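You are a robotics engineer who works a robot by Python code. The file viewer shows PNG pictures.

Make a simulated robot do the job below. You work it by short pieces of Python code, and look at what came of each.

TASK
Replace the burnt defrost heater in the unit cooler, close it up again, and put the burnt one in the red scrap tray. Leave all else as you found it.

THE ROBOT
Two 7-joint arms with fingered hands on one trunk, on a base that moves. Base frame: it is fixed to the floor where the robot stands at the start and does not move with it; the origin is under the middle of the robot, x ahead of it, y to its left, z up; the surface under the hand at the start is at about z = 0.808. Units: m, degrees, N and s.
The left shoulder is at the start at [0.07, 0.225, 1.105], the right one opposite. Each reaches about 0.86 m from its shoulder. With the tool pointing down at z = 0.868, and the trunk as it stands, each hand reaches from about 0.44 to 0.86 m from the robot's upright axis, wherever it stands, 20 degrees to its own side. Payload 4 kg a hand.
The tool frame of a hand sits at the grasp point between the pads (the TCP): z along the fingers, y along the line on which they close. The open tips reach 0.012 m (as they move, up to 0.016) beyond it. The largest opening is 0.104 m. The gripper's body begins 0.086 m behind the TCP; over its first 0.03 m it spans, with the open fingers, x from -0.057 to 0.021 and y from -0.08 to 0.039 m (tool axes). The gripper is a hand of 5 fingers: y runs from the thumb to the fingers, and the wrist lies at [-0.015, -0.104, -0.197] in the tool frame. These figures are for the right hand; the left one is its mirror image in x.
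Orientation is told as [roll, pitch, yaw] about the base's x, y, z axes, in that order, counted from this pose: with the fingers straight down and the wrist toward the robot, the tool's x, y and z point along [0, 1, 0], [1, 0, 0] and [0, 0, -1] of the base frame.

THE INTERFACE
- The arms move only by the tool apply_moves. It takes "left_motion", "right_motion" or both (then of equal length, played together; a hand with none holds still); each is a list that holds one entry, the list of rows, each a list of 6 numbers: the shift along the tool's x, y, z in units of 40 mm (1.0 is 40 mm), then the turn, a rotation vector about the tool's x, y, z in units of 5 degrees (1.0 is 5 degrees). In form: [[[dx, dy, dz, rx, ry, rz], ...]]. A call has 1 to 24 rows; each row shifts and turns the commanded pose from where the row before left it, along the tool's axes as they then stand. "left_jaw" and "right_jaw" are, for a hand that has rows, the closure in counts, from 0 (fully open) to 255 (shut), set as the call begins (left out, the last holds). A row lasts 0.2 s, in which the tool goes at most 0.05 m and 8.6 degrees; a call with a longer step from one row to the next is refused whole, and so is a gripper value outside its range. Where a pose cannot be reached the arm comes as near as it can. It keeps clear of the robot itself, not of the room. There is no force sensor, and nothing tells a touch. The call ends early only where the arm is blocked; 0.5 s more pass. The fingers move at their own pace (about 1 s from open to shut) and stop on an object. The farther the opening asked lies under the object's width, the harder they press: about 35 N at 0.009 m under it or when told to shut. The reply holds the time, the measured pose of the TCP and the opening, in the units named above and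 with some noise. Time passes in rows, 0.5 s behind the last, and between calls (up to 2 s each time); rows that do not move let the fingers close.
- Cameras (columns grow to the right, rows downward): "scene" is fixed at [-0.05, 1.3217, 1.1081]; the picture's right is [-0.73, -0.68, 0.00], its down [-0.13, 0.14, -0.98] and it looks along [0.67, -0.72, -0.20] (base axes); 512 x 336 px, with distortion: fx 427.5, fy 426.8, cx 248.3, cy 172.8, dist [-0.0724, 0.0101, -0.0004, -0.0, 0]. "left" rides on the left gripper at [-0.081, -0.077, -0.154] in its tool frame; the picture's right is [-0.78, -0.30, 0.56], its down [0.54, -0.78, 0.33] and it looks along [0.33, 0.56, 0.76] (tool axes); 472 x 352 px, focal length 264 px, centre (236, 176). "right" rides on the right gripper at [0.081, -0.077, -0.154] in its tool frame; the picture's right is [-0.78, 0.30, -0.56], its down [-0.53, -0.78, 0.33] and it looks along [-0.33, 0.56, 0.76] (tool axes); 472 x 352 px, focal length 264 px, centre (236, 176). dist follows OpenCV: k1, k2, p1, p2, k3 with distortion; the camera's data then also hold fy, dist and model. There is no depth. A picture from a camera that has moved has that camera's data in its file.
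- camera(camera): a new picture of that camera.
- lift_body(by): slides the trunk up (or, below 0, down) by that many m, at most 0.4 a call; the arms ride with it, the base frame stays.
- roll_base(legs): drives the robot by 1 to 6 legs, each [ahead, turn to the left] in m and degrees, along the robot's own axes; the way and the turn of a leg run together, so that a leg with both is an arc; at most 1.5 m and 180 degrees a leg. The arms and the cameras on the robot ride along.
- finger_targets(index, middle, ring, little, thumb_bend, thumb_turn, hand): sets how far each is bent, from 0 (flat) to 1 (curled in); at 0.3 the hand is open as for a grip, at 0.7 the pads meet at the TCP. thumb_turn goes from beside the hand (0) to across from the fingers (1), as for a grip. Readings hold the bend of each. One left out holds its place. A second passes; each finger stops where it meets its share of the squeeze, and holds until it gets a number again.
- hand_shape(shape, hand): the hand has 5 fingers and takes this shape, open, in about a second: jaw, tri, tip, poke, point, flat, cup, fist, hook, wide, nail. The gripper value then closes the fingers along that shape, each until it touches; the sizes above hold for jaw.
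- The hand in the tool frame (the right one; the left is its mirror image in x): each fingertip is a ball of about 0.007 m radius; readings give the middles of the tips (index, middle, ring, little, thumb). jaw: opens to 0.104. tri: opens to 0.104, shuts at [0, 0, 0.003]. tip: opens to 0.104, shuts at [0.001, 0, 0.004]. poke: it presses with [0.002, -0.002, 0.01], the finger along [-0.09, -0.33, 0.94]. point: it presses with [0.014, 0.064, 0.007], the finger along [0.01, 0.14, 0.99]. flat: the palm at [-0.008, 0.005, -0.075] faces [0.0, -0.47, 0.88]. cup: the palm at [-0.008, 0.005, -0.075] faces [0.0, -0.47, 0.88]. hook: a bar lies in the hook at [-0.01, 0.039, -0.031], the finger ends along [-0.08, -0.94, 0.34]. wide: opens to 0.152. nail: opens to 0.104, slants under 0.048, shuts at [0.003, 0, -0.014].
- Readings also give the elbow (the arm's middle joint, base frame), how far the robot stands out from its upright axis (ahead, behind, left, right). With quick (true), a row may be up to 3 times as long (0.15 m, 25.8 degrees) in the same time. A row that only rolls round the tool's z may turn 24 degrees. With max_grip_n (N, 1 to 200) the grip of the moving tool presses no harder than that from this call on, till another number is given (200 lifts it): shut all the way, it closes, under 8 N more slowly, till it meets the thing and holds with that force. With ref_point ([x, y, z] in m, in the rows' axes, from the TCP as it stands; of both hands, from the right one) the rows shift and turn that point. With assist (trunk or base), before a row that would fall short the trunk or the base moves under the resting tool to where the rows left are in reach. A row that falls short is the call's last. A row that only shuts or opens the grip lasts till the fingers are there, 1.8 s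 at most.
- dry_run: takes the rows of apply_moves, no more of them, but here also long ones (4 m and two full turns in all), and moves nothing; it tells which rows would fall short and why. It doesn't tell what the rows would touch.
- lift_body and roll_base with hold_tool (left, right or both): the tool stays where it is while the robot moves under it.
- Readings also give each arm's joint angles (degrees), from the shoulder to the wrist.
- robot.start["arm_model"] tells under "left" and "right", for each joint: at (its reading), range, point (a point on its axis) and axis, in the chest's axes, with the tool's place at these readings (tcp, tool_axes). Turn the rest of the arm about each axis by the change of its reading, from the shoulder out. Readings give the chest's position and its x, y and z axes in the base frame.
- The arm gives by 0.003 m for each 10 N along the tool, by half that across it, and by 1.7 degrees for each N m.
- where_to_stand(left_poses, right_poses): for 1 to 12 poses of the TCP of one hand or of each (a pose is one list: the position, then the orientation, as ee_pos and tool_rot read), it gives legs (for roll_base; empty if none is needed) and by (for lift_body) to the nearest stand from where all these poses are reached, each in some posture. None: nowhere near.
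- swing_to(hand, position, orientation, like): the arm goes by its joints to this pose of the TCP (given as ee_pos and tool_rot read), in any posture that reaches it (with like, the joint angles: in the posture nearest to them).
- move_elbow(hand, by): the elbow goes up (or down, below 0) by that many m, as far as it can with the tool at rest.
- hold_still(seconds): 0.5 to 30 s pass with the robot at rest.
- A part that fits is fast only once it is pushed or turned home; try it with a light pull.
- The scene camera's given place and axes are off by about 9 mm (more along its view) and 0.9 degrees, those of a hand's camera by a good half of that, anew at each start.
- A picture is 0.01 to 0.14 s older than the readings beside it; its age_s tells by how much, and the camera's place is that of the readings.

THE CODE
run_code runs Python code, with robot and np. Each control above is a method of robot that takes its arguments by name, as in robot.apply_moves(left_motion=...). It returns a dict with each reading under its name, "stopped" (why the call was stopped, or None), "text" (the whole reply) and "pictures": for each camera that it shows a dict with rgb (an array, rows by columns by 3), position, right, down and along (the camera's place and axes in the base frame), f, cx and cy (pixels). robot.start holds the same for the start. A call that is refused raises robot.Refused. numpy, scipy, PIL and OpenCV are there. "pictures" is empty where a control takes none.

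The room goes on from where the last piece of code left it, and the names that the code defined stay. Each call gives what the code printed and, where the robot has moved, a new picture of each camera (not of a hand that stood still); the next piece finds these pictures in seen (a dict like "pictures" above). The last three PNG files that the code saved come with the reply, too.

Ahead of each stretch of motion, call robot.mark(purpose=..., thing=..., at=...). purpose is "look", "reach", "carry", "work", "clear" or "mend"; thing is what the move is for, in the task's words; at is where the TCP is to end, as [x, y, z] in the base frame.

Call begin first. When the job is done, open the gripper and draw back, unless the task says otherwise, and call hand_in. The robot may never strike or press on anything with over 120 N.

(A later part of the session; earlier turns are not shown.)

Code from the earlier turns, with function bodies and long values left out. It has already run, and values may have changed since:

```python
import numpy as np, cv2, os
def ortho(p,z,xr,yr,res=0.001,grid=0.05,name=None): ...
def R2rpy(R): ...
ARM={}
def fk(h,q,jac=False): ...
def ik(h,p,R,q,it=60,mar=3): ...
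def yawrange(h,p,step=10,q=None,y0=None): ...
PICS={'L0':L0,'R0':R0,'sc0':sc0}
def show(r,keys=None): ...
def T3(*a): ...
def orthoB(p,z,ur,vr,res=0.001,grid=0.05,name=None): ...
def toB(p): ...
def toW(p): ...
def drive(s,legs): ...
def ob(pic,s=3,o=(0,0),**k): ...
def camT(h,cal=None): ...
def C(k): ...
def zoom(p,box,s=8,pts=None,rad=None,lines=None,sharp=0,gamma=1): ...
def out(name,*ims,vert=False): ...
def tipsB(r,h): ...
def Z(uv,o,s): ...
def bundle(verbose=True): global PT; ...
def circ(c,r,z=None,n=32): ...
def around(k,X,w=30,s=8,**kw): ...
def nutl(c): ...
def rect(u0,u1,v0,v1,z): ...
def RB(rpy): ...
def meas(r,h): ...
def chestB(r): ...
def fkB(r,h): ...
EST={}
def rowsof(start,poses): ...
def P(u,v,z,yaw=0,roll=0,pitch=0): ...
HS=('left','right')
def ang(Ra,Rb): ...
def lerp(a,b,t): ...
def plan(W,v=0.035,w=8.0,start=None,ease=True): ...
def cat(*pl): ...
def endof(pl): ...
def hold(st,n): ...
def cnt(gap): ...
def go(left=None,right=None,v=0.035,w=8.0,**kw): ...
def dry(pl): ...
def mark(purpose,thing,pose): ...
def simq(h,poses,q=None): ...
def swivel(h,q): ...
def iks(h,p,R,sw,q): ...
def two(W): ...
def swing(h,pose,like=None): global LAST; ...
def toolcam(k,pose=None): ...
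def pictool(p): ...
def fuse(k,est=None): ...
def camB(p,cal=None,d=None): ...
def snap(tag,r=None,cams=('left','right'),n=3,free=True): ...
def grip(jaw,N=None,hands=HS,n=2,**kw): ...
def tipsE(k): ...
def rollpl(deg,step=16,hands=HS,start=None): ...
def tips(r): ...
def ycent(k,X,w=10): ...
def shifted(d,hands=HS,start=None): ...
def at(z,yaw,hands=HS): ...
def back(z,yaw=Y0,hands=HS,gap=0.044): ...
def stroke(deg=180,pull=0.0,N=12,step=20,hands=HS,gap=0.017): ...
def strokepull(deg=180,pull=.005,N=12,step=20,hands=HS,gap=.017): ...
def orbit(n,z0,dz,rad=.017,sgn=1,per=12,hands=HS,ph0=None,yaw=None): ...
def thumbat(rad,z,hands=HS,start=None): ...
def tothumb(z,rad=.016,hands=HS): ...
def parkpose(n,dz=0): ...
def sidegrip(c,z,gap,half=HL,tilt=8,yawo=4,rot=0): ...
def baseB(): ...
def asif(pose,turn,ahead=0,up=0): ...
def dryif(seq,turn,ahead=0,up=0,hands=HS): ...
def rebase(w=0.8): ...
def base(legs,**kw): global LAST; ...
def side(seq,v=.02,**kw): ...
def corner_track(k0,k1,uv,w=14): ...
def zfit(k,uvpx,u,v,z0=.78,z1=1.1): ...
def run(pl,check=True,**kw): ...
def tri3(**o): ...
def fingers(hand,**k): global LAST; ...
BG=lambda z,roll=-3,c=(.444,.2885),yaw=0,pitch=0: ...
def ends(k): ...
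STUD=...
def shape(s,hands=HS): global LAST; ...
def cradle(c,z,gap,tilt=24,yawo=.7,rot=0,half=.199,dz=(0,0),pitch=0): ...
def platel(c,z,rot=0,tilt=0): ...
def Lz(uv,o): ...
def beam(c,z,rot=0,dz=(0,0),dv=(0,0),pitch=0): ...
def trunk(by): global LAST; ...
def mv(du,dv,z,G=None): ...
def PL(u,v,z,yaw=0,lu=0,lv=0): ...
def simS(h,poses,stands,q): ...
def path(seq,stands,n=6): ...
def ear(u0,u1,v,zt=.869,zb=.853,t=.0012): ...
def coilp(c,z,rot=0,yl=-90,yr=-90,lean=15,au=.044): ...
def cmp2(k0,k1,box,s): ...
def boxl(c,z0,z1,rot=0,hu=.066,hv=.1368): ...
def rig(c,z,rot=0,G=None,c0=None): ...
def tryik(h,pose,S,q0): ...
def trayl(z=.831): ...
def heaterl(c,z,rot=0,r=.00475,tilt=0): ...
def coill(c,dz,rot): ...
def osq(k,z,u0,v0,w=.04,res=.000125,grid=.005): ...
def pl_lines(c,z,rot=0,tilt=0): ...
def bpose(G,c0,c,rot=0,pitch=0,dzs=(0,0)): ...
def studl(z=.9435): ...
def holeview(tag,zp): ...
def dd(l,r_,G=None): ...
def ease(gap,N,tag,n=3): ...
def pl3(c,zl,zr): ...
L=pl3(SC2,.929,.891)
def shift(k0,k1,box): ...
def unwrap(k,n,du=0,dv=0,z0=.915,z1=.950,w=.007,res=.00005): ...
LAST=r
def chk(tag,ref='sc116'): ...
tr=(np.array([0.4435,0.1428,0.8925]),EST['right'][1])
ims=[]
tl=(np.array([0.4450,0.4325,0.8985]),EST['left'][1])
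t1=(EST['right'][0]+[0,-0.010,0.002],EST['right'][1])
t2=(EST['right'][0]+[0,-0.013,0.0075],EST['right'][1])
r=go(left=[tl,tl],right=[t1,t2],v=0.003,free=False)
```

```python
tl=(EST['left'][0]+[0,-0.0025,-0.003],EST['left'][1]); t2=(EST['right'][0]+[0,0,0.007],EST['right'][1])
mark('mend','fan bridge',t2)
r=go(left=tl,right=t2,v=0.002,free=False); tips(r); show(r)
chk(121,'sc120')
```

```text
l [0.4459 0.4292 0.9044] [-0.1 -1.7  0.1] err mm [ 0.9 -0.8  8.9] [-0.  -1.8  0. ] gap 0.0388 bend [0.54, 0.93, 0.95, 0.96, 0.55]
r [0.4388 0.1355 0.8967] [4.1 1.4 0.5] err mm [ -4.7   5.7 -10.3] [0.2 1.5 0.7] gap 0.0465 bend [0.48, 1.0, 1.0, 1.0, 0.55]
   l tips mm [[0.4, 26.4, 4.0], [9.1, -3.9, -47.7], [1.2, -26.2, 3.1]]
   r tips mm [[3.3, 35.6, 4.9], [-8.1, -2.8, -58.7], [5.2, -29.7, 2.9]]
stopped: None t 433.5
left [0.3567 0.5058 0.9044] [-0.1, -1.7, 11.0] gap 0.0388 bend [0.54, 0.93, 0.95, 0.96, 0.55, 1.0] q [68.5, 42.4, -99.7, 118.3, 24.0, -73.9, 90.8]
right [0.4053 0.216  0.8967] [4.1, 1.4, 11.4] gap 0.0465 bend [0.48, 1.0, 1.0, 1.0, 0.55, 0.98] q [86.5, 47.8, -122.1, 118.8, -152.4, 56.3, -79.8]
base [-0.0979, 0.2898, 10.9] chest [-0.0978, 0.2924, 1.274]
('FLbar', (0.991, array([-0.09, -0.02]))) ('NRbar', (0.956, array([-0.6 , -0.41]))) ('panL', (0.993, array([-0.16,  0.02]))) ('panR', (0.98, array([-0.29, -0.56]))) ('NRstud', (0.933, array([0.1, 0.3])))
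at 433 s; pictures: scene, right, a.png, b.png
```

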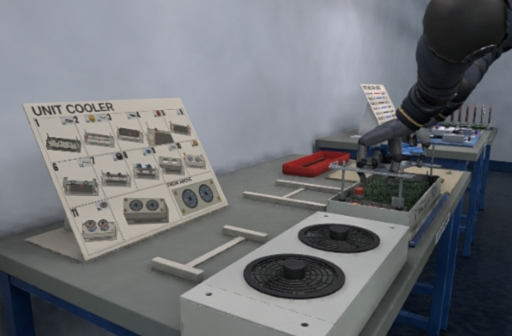

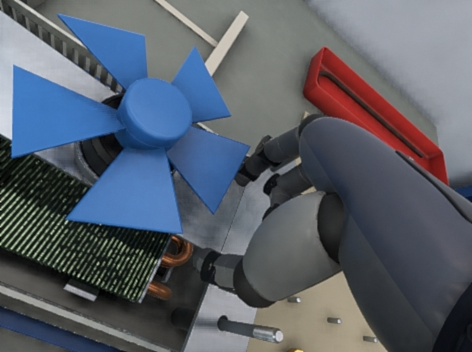

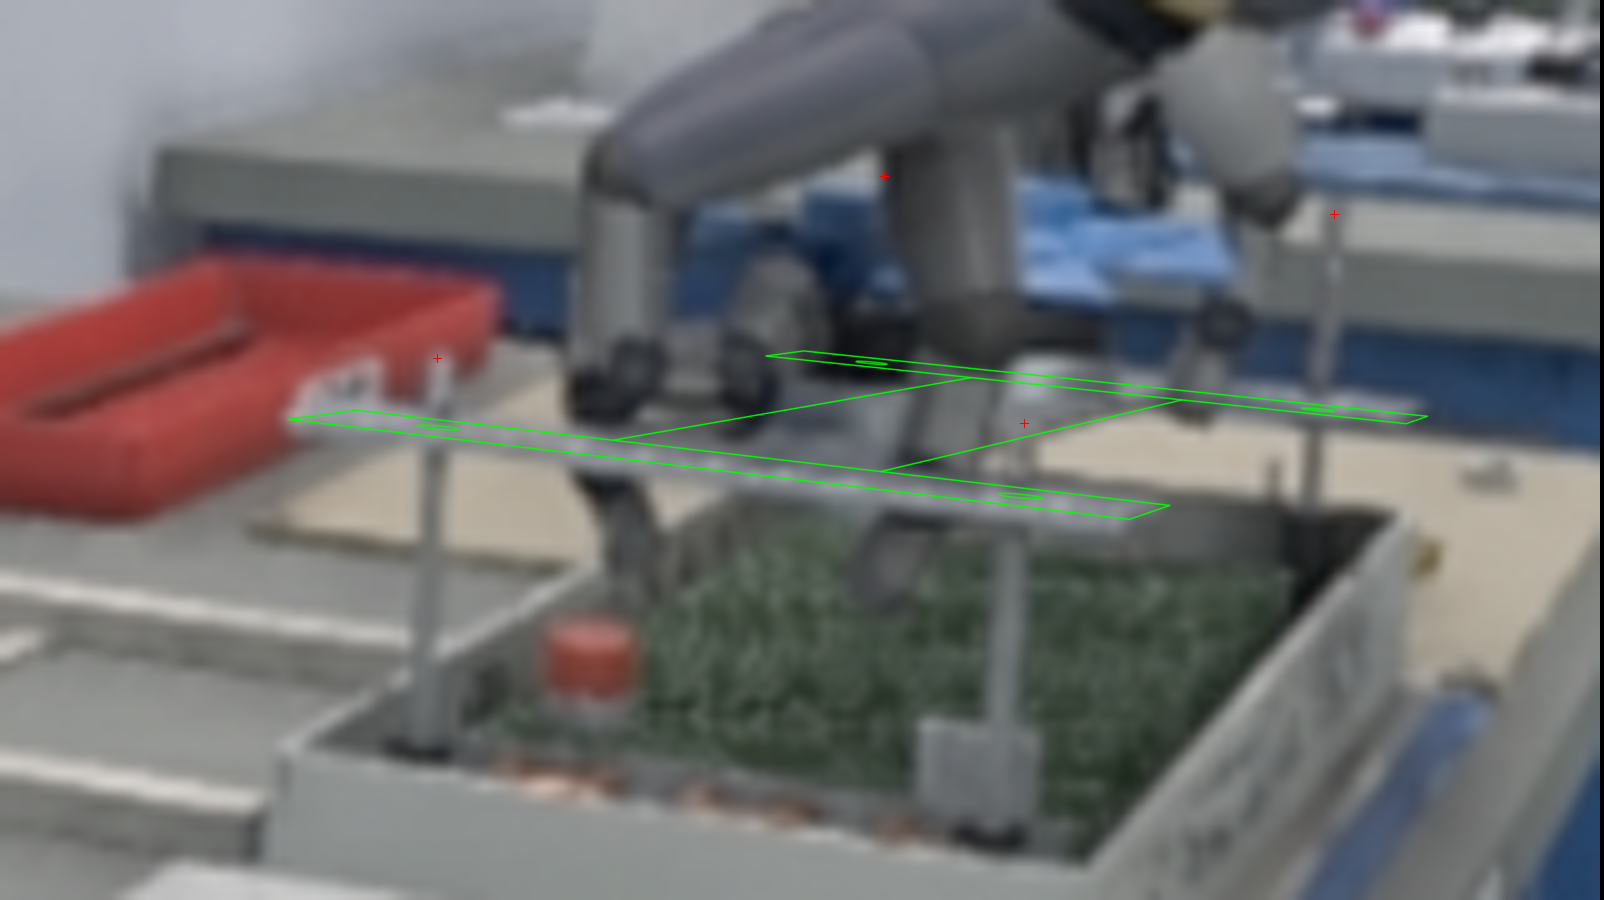

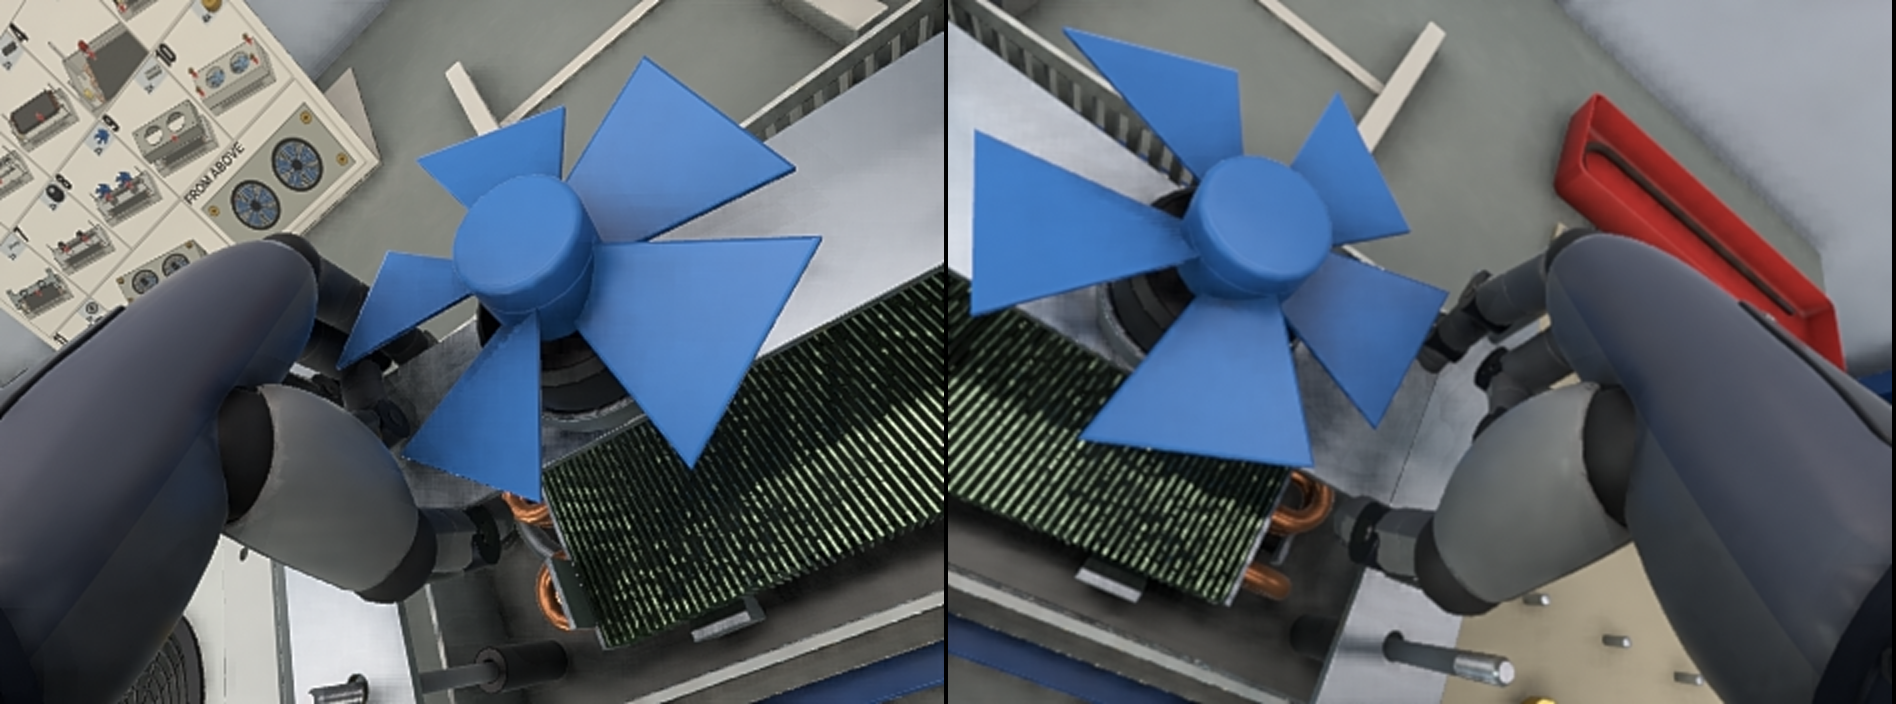

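```python
tl=(np.array([0.4450,0.4325,0.9055]),EST['left'][1]); tr=(np.array([0.4435,0.1425,0.8905]),EST['right'][1])
mark('mend','fan bridge',tr)
r=go(left=tl,right=tr,v=0.006,free=False); tips(r); show(r)
snap(122,cams=('left','right','scene'),free=False,n=5)
out('a.png',*[cv2.resize(PICS[k]['rgb'],None,fx=2,fy=2,interpolation=cv2.INTER_CUBIC) for k in ('R63','L66')])
out('b.png',*[unwrap(k,n) for k,n in (('L115','NL'),('L122','NL'))],*[unwrap(k,n,z0=.885,z1=.935,res=.00007) for k,n in (('R115','NR'),('R122','NR'))])
print([k for k in PICS][:130])
```

```text
l [0.4444 0.4301 0.9054] [ 0.1 -0.3 -0.3] err mm [-0.6 -2.4 -0.1] [ 0.2 -0.4 -0.4] gap 0.0376 bend [0.54, 0.93, 0.95, 0.96, 0.56]
r [0.4448 0.1408 0.8885] [ 4.   0.5 -0.1] err mm [ 1.3 -1.7 -2. ] [0.1 0.6 0.1] gap 0.0422 bend [0.53, 1.0, 1.0, 1.0, 0.55]
   l tips mm [[0.4, 27.0, 3.6], [9.1, -3.9, -47.7], [-0.9, -23.6, 3.2]]
   r tips mm [[-0.2, 28.7, 4.2], [-8.1, -2.8, -58.7], [-0.4, -31.1, 3.6]]
stopped: None t 435.0
left [0.355  0.5064 0.9054] [0.1, -0.3, 10.6] gap 0.0376 bend [0.54, 0.93, 0.95, 0.96, 0.56, 1.0] q [68.8, 43.0, -99.4, 118.4, 26.0, -73.4, 89.6]
right [0.4101 0.2224 0.8885] [4.0, 0.5, 10.8] gap 0.0422 bend [0.53, 1.0, 1.0, 1.0, 0.55, 1.0] q [84.6, 45.8, -121.3, 117.6, -154.3, 57.7, -77.8]
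base [-0.0978, 0.2899, 10.9] chest [-0.0968, 0.2882, 1.2733]
['L0', 'R0', 'sc0', 'L1', 'R1', 'sc1', 'L2', 'R2', 'L3', 'R3', 'L4', 'R4', 'L5', 'R5', 'L6', 'R6', 'sc6', 'L7', 'R7', 'sc7', 'L8', 'R8', 'L9', 'R9', 'sc9', 'L10', 'R10', 'L11', 'R11', 'L12', 'R12', 'sc12', 'L13', 'R13', 'sc13', 'L14', 'R14', 'sc14', 'L15', 'R15', 'sc15', 'L16', 'R16', 'sc16', 'Lu3', 'Ru3', 'scu3', 'Lu4', 'Ru4', 'scu4', 'Lu5', 'Ru5', 'scu5', 'L17', 'R17', 'sc17', 'Lu6', 'Ru6', 'scu6', 'Lo1', 'Ro1', 'sco1', 'Lo2', 'Ro2', 'sco2', 'L18', 'R18', 'sc18', 'Lo3', 'Ro3', 'sco3', 'L19', 'R19', 'sc19', 'L20', 'R20', 'sc20', 'L21', 'R21', 'sc21', 'L22', 'R22', 'sc22', 'L23', 'R23', 'sc23', 'L24', 'R24', 'sc24', 'L25', 'R25', 'Lo4', 'Ro4', 'sco4', 'L26', 'R26', 'sc26', 'L27', 'R27', 'sc27', 'L28', 'R28', 'L29', 'R29', 'L30', 'R30', 'sc30', 'L31', 'R31', 'sc31', 'L32', 'R32', 'sc32', 'L33', 'R33', 'sc33', 'L34', 'R34', 'sc34', 'L35', 'R35', 'sc35', 'L36', 'R36', 'sc36', 'L37', 'R37', 'sc37', 'L38', 'R38']
at 435 s; pictures: scene, right, a.png, b.png
```

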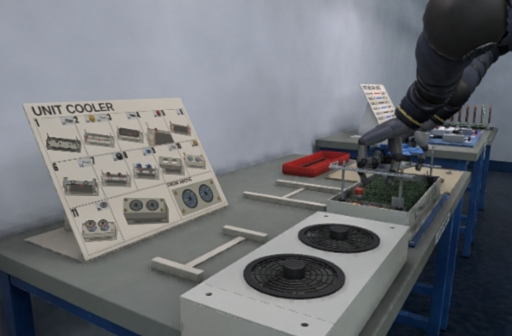

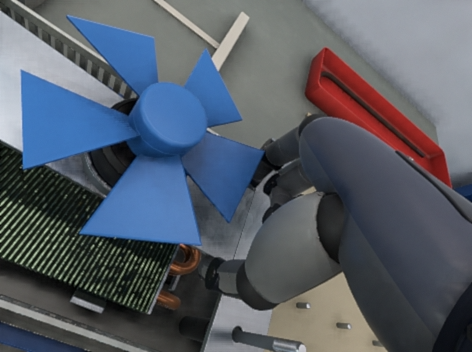

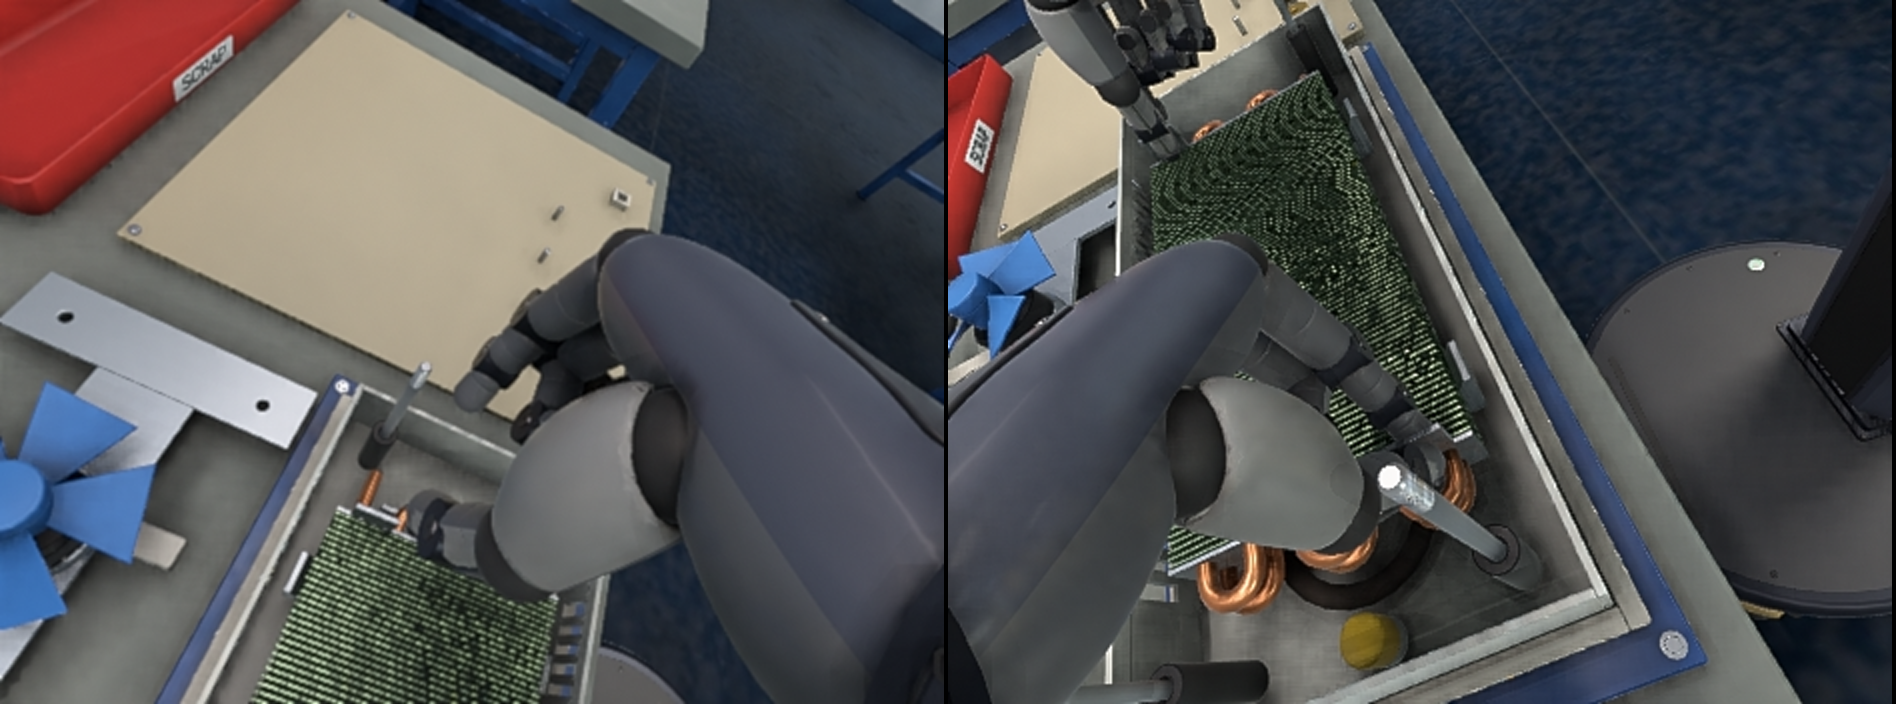

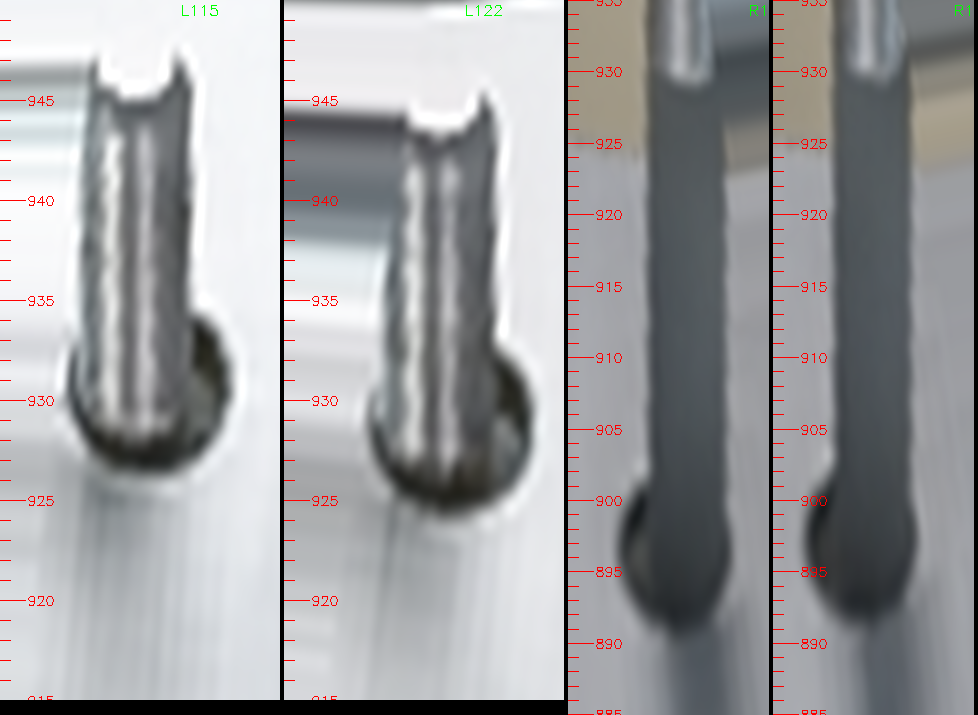

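```python
out('a.png',zoom(C('L81'),(210,0,410,240),4,gamma=.8),zoom(C('L66'),(290,230,400,352),8,gamma=.8))
ims=[]
for k in ('L67','L68','L69','L70','L89','L90','L91','R55','R56','R44'):
    if k in PICS:
        im=PICS[k]['rgb'].copy(); cv2.putText(im,k,(5,20),0,.7,(255,255,0),2); ims.append(im)
while len(ims)%4: ims.append(ims[0]*0)
out('b.png',*[np.hstack(ims[i:i+4]) for i in range(0,len(ims),4)],vert=True)
```

```text
at 435 s; pictures: a.png, b.png
```

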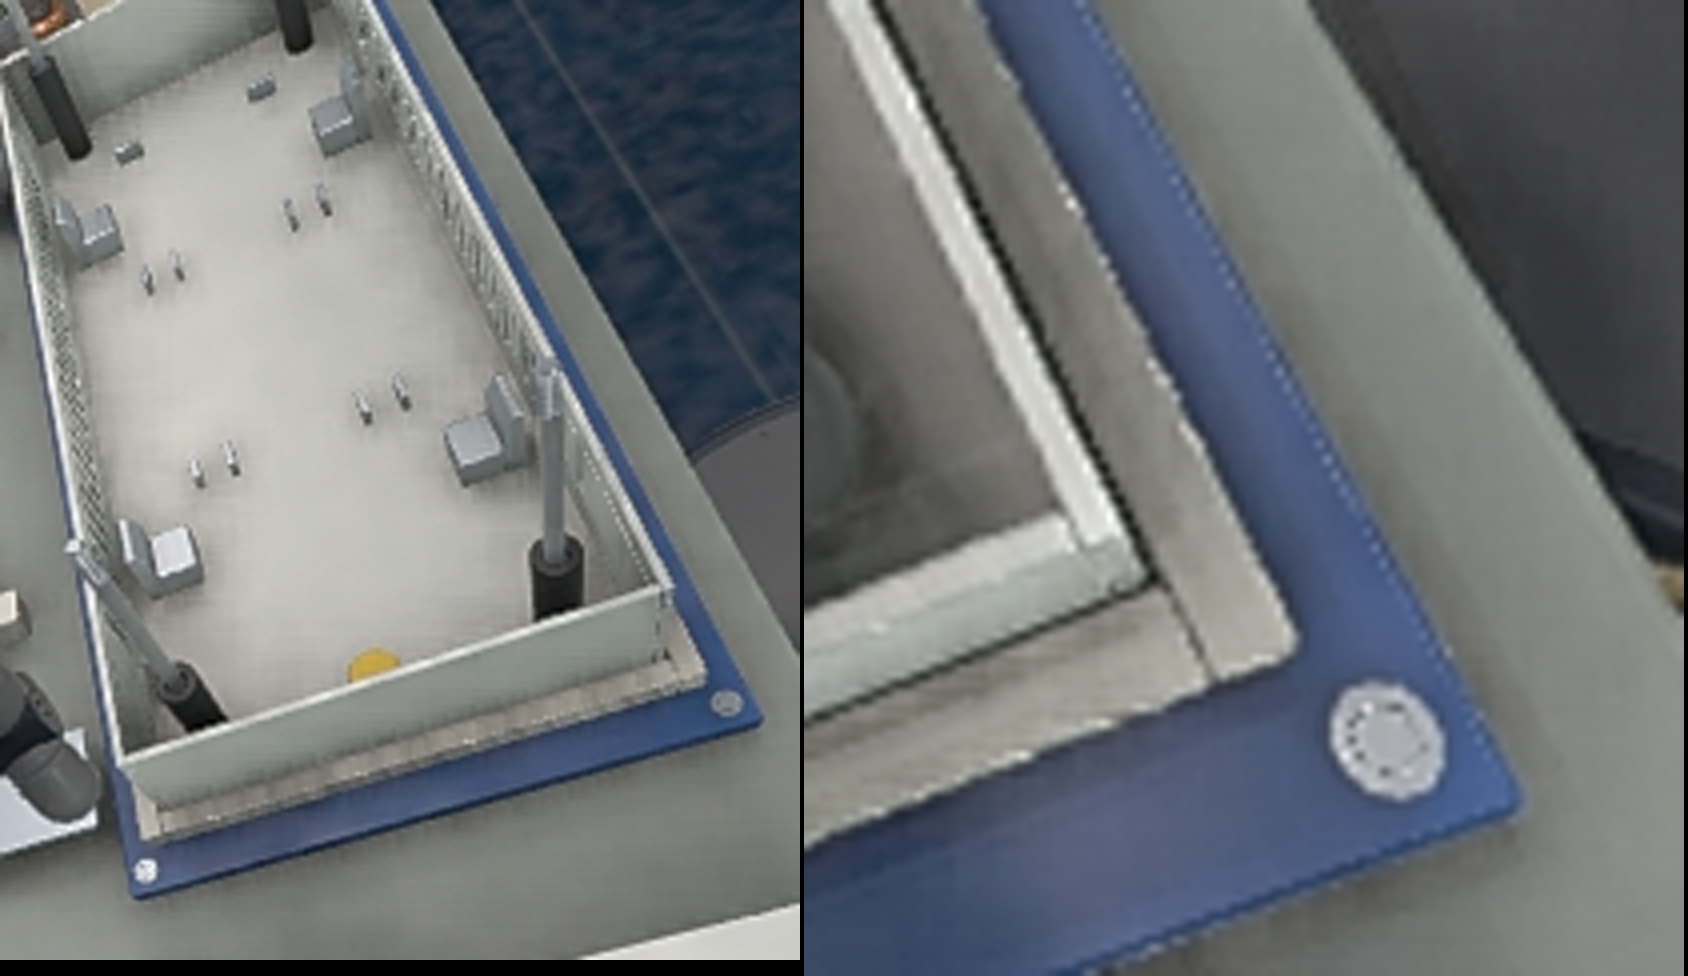

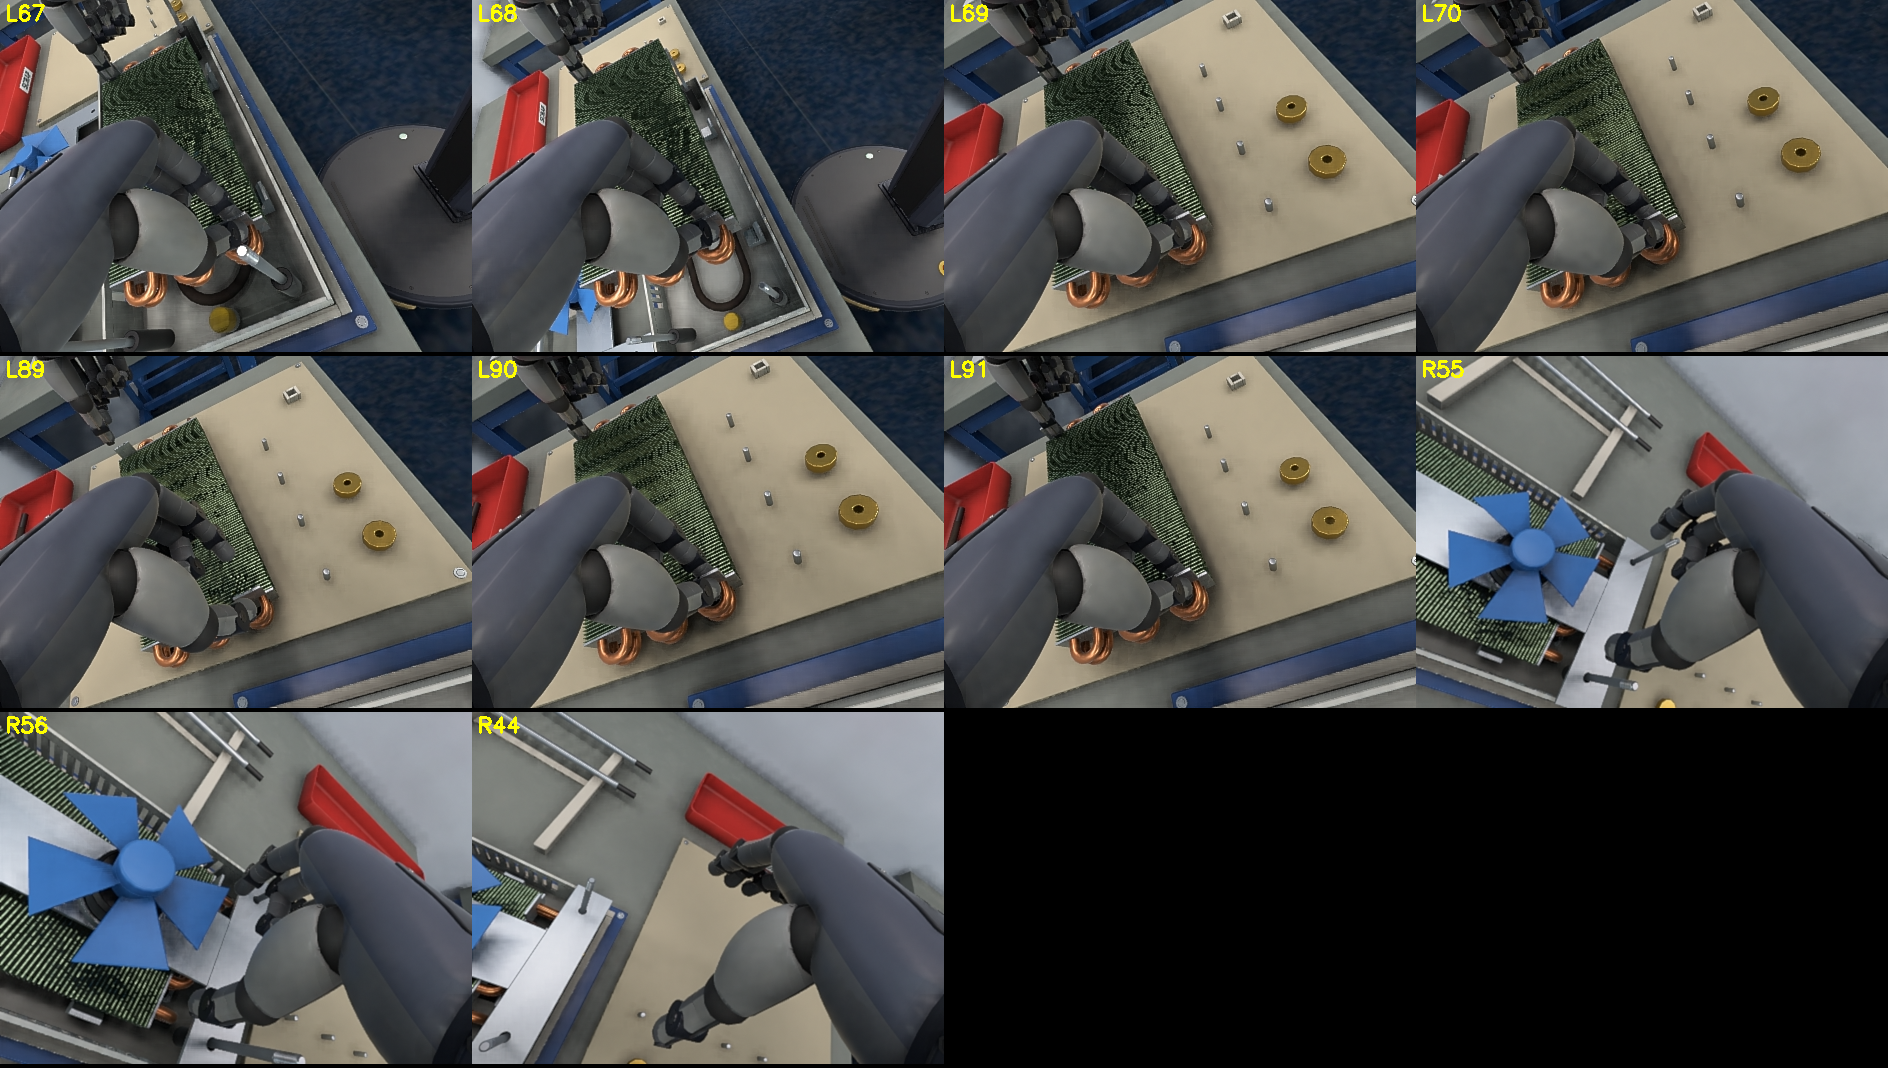

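```python
am=robot.start['arm_model']
for h in HS: print(h,[ (j['range']) for j in am[h]['joints']] if 'joints' in am[h] else am[h].keys())
def hookpose(h,u,ve,zb,lean=20,yc=.040,zc=-.022,xc=-.018):
    """edge of the plate at (ve, zb underside) lies at tool point (xc,yc,zc)"""
    s=1 if h=='left' else -1
    R=PL(0,0,0,s*90,0,s*lean)[1]
    return (np.array([u,ve,zb])-R@np.array([xc*(-s),yc,zc]),R)
for h,ve,zb in (('left',.492,.929),('right',.094,.888)):
    T=hookpose(h,.44,ve,zb); print(h,T[0],R2rpy(T[1]))
    W={h:[(EST[h][0]+[0,0,.07],EST[h][1]),(T[0]+[0,(.04 if h=='left' else -.04),.06],T[1]),T]}
    pl=plan(W,.03,8); print(np.round(simq(h,pl[h])[::3])); dry(pl)
```

```text
left dict_keys(['at', 'range', 'point', 'axis', 'slides', 'tcp', 'tool_axes'])
right dict_keys(['at', 'range', 'point', 'axis', 'slides', 'tcp', 'tool_axes'])
left [0.458  0.4469 0.922 ] [ 0. 20. 90.]
[[  69.   44.  -97.  119.   29.  -75.   88.    0.]
 [  73.   44.  -90.  123.   38.  -84.   90.    0.]
 [  72.   42.  -86.  119.   44.  -95.  107.    0.]
 [  74.   40.  -86.  114.   53. -101.  125.    0.]
 [  76.   40.  -86.  108.   65. -103.  142.    0.]
 [  77.   38.  -90.  102.   71. -100.  155.    0.]]
every row is in reach
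right [0.458  0.1391 0.881 ] [  0.  20. -90.]
[[  83.   47. -117.  120. -153.   61.  -81.    0.]
 [  83.   50. -106.  124. -143.   71.  -83.    0.]
 [  81.   47. -101.  120. -136.   82.  -67.    0.]
 [  81.   44. -100.  114. -126.   88.  -51.    0.]
 [  82.   42. -100.  107. -114.   91.  -36.    0.]
 [  81.   38. -103.  100. -108.   89.  -25.    0.]]
every row is in reach
at 435 s; pictures: scene
```

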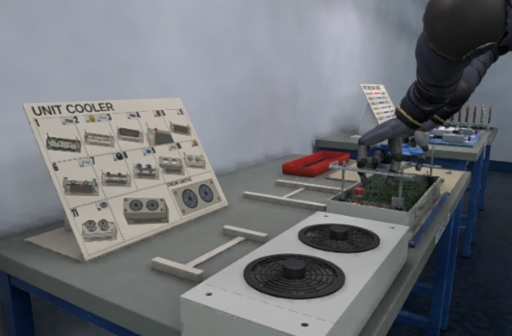

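```python
print(ARM['left']['lim'].tolist())
rebase(0.5)
TL=hookpose('left',.437,.492,.929); TR=hookpose('right',.437,.093,.888)
PRE={'left':(TL[0]+[0,.075,.055],TL[1]),'right':(TR[0]+[0,-.075,.075],TR[1])}
mark('mend','fan bridge',PRE['right'])
up={'left':(np.array([.4445,.441,EST['left'][0][2]+.003]),EST['left'][1]),'right':(np.array([.4445,.1435,EST['right'][0][2]+.001]),EST['right'][1])}
W={'left':[(np.array([.4445,.445,.965]),up['left'][1]),(np.array([.450,.485,.99]),lerp(up['left'],TL,.3)[1]),PRE['left']],
   'right':[(np.array([.4445,.141,.95]),up['right'][1]),(np.array([.450,.10,.985]),lerp(up['right'],TR,.3)[1]),PRE['right']]}
pl0=plan({h:[up[h]] for h in HS},.004)
pl=cat(pl0,hold(up,1),plan(W,.03,8,start=up))
dry(pl)
r=run(pl,jaw=cnt(.078)); show(r)
shape('hook')
snap(123,cams=('left','right','scene'))
out('a.png',zoom(C('sc123'),(270,80,490,230),8,gamma=.7,lines=L))
out('b.png',*[cv2.resize(PICS[k+'123']['rgb'],None,fx=2,fy=2,interpolation=cv2.INTER_CUBIC) for k in 'LR'])
```

```text
[[-66.0, 170.0], [-23.0, 147.0], [-147.0, 147.0], [2.0, 144.0], [-164.0, 164.0], [-115.0, 115.0], [-172.0, 172.0]]
every row is in reach
l [0.4557 0.5245 0.9745] [ 0.5 20.  90.2] err mm [ 0.7  2.6 -2.5] [-0.   0.5  0. ] gap 0.078 bend [0.39, 0.93, 0.95, 0.96, 0.4]
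r [0.4547 0.0649 0.9561] [  0.3  20.2 -89.8] err mm [-0.3  1.8  0.1] [ 0.2 -0.3  0.1] gap 0.0796 bend [0.4, 0.93, 0.95, 0.96, 0.39]
stopped: None t 440.1
left [0.3483 0.6012 0.9745] [0.5, 20.0, 101.1] gap 0.078 bend [0.39, 0.93, 0.95, 0.96, 0.4, 0.99] q [70.3, 44.8, -78.4, 105.0, 67.3, -105.9, 147.3]
right [0.4342 0.1497 0.9561] [0.3, 20.2, -78.9] gap 0.0796 bend [0.4, 0.93, 0.95, 0.96, 0.39, 0.99] q [89.1, 47.2, -106.1, 105.4, -104.0, 88.4, -29.7]
base [-0.0978, 0.2899, 10.9] chest [-0.0978, 0.2907, 1.2746]
left [0.57, 0.5, 0.56, 0.64, 0.75, 0.15] [[-7.9, 33.9, -16.2], [11.2, 39.4, -8.7], [28.1, 32.1, -14.9], [46.5, 23.8, -29.9], [-49.4, 49.0, -41.8]]
right [0.57, 0.49, 0.56, 0.64, 0.34, 0.14] [[8.1, 33.8, -15.2], [-11.5, 40.4, -8.0], [-28.0, 31.2, -14.8], [-47.8, 23.8, -28.6], [48.9, 50.0, -43.1]]
at 443 s; pictures: scene, right, left, a.png, b.png
```

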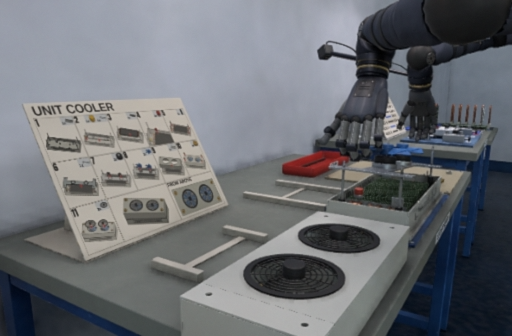

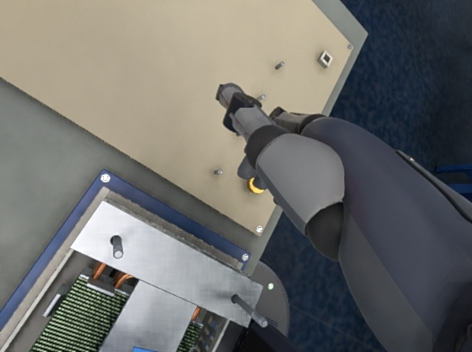

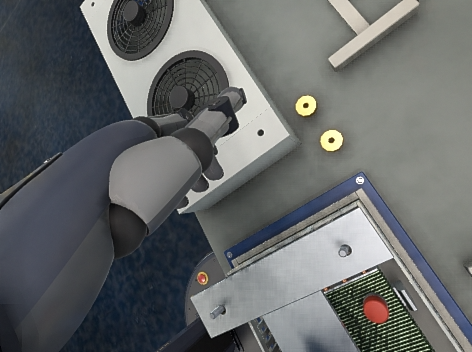

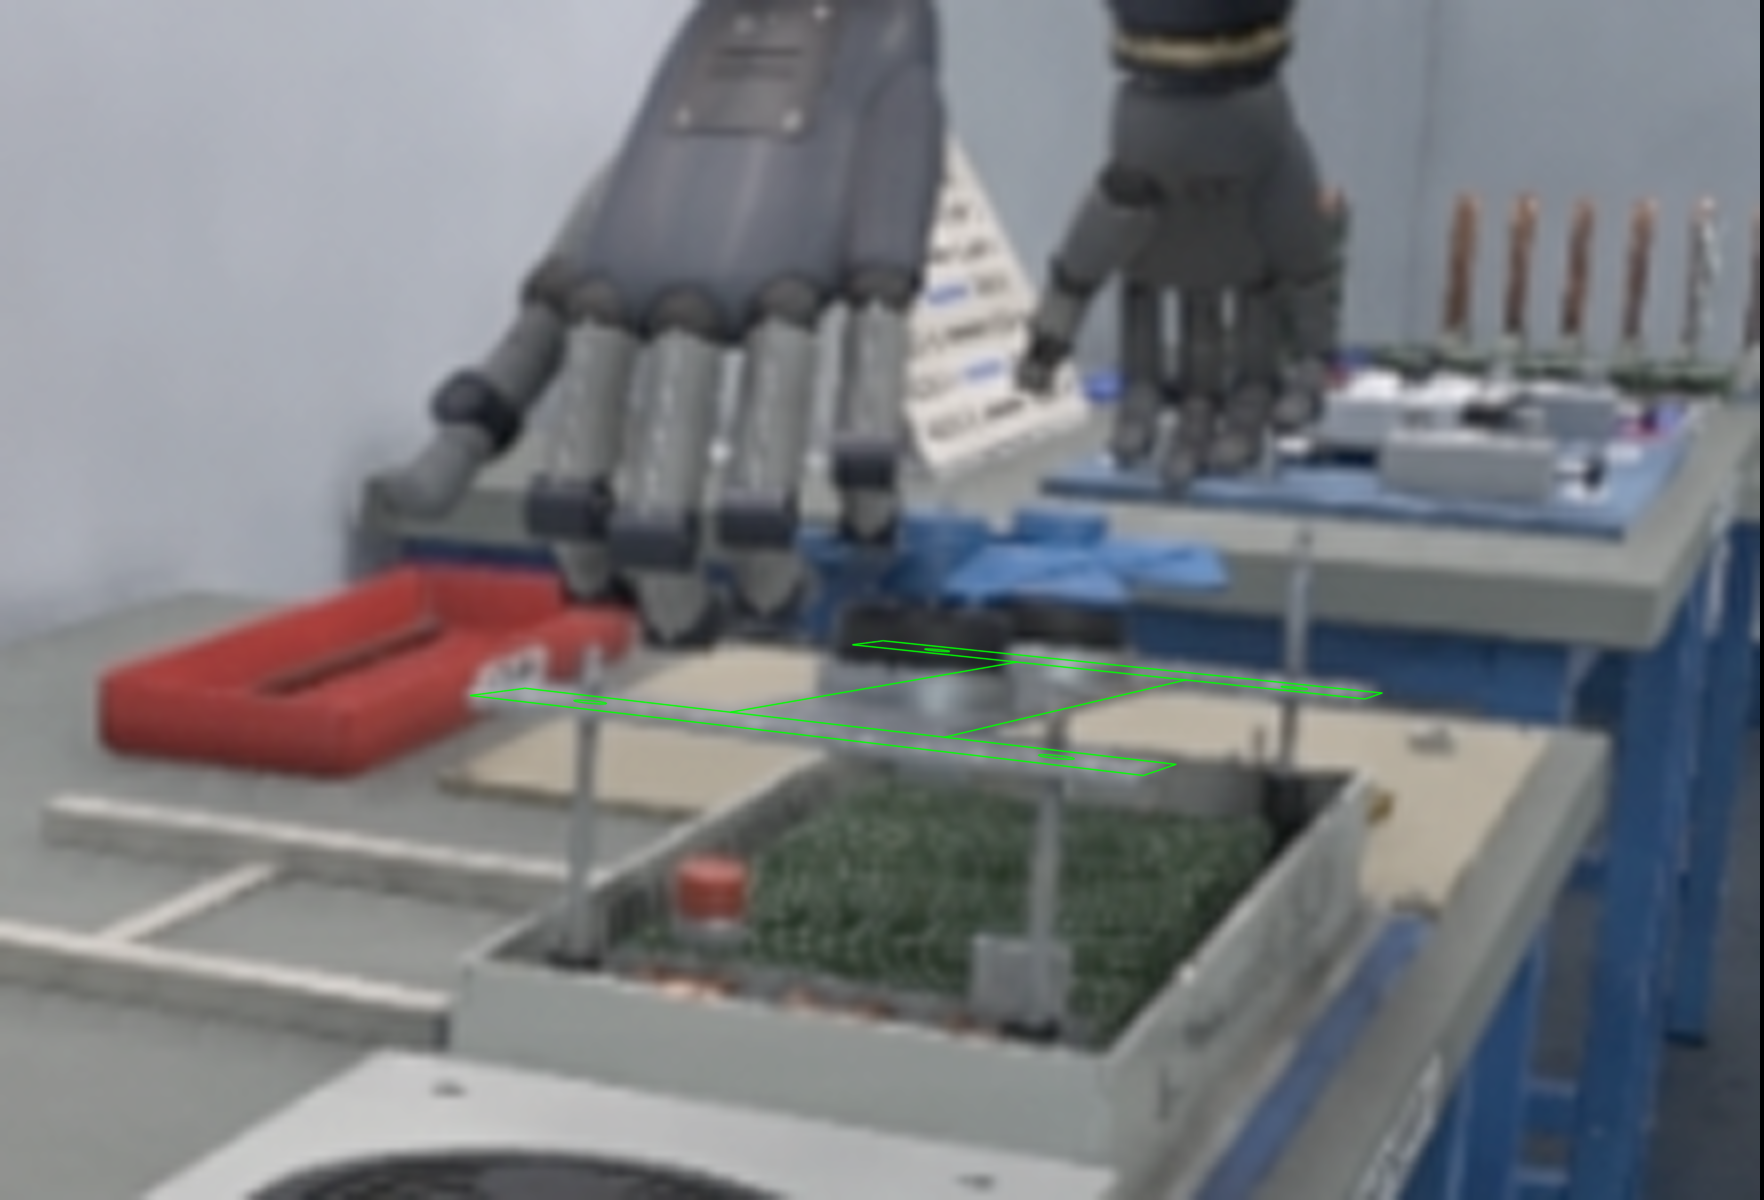

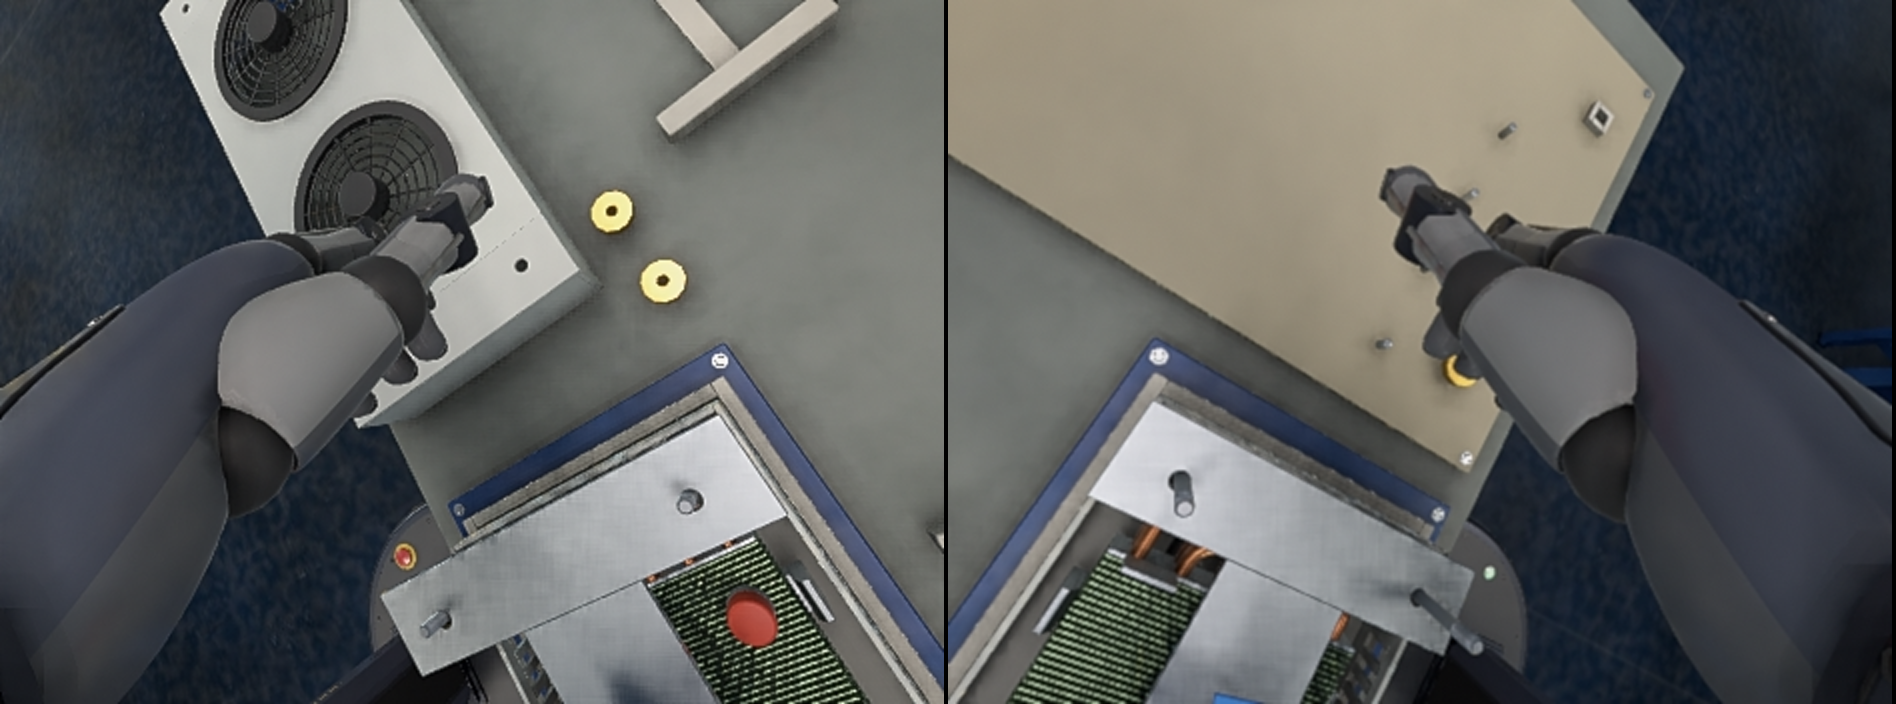

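```python
snap(123,cams=('left','right','scene'),n=10)
ims=[]
for k,n,z in (('L123','FL',.9305),('L123','NL',.9295),('R123','FR',.894),('R123','NR',.893)):
    u,v=STUD[n]; print(k,n,C(k)['position']); ims.append(osq(k,z,round(u,3)-.012,round(v,3)-.012,w=.024,res=.00005,grid=.004))
out('a.png',*ims)
out('b.png',*[cv2.resize(ortho(C(k),z,(.35,.54),vr,.0002,.01),None,fx=1,fy=1) for k,z,vr in (('L123',.932,(.44,.51)),('R123',.891,(.08,.15)))])
for h in HS: print(h,np.round(np.array(LAST[h+'_fingertips'])*1000,1))
```

```text
L123 FL [0.537  0.5016 1.1398]
L123 NL [0.537  0.5016 1.1398]
R123 FR [0.5276 0.0819 1.1217]
R123 NR [0.5276 0.0819 1.1217]
left [[ -7.9  33.9 -16.2]
 [ 11.1  37.6  -9.6]
 [ 28.3  31.3 -16.1]
 [ 46.4  20.5 -30.7]
 [-50.9  48.8 -41.9]]
right [[  8.1  33.8 -15.2]
 [-11.5  40.4  -8. ]
 [-28.   31.2 -14.8]
 [-47.8  23.8 -28.6]
 [ 48.9  50.  -43.1]]
at 443 s; pictures: a.png, b.png
```

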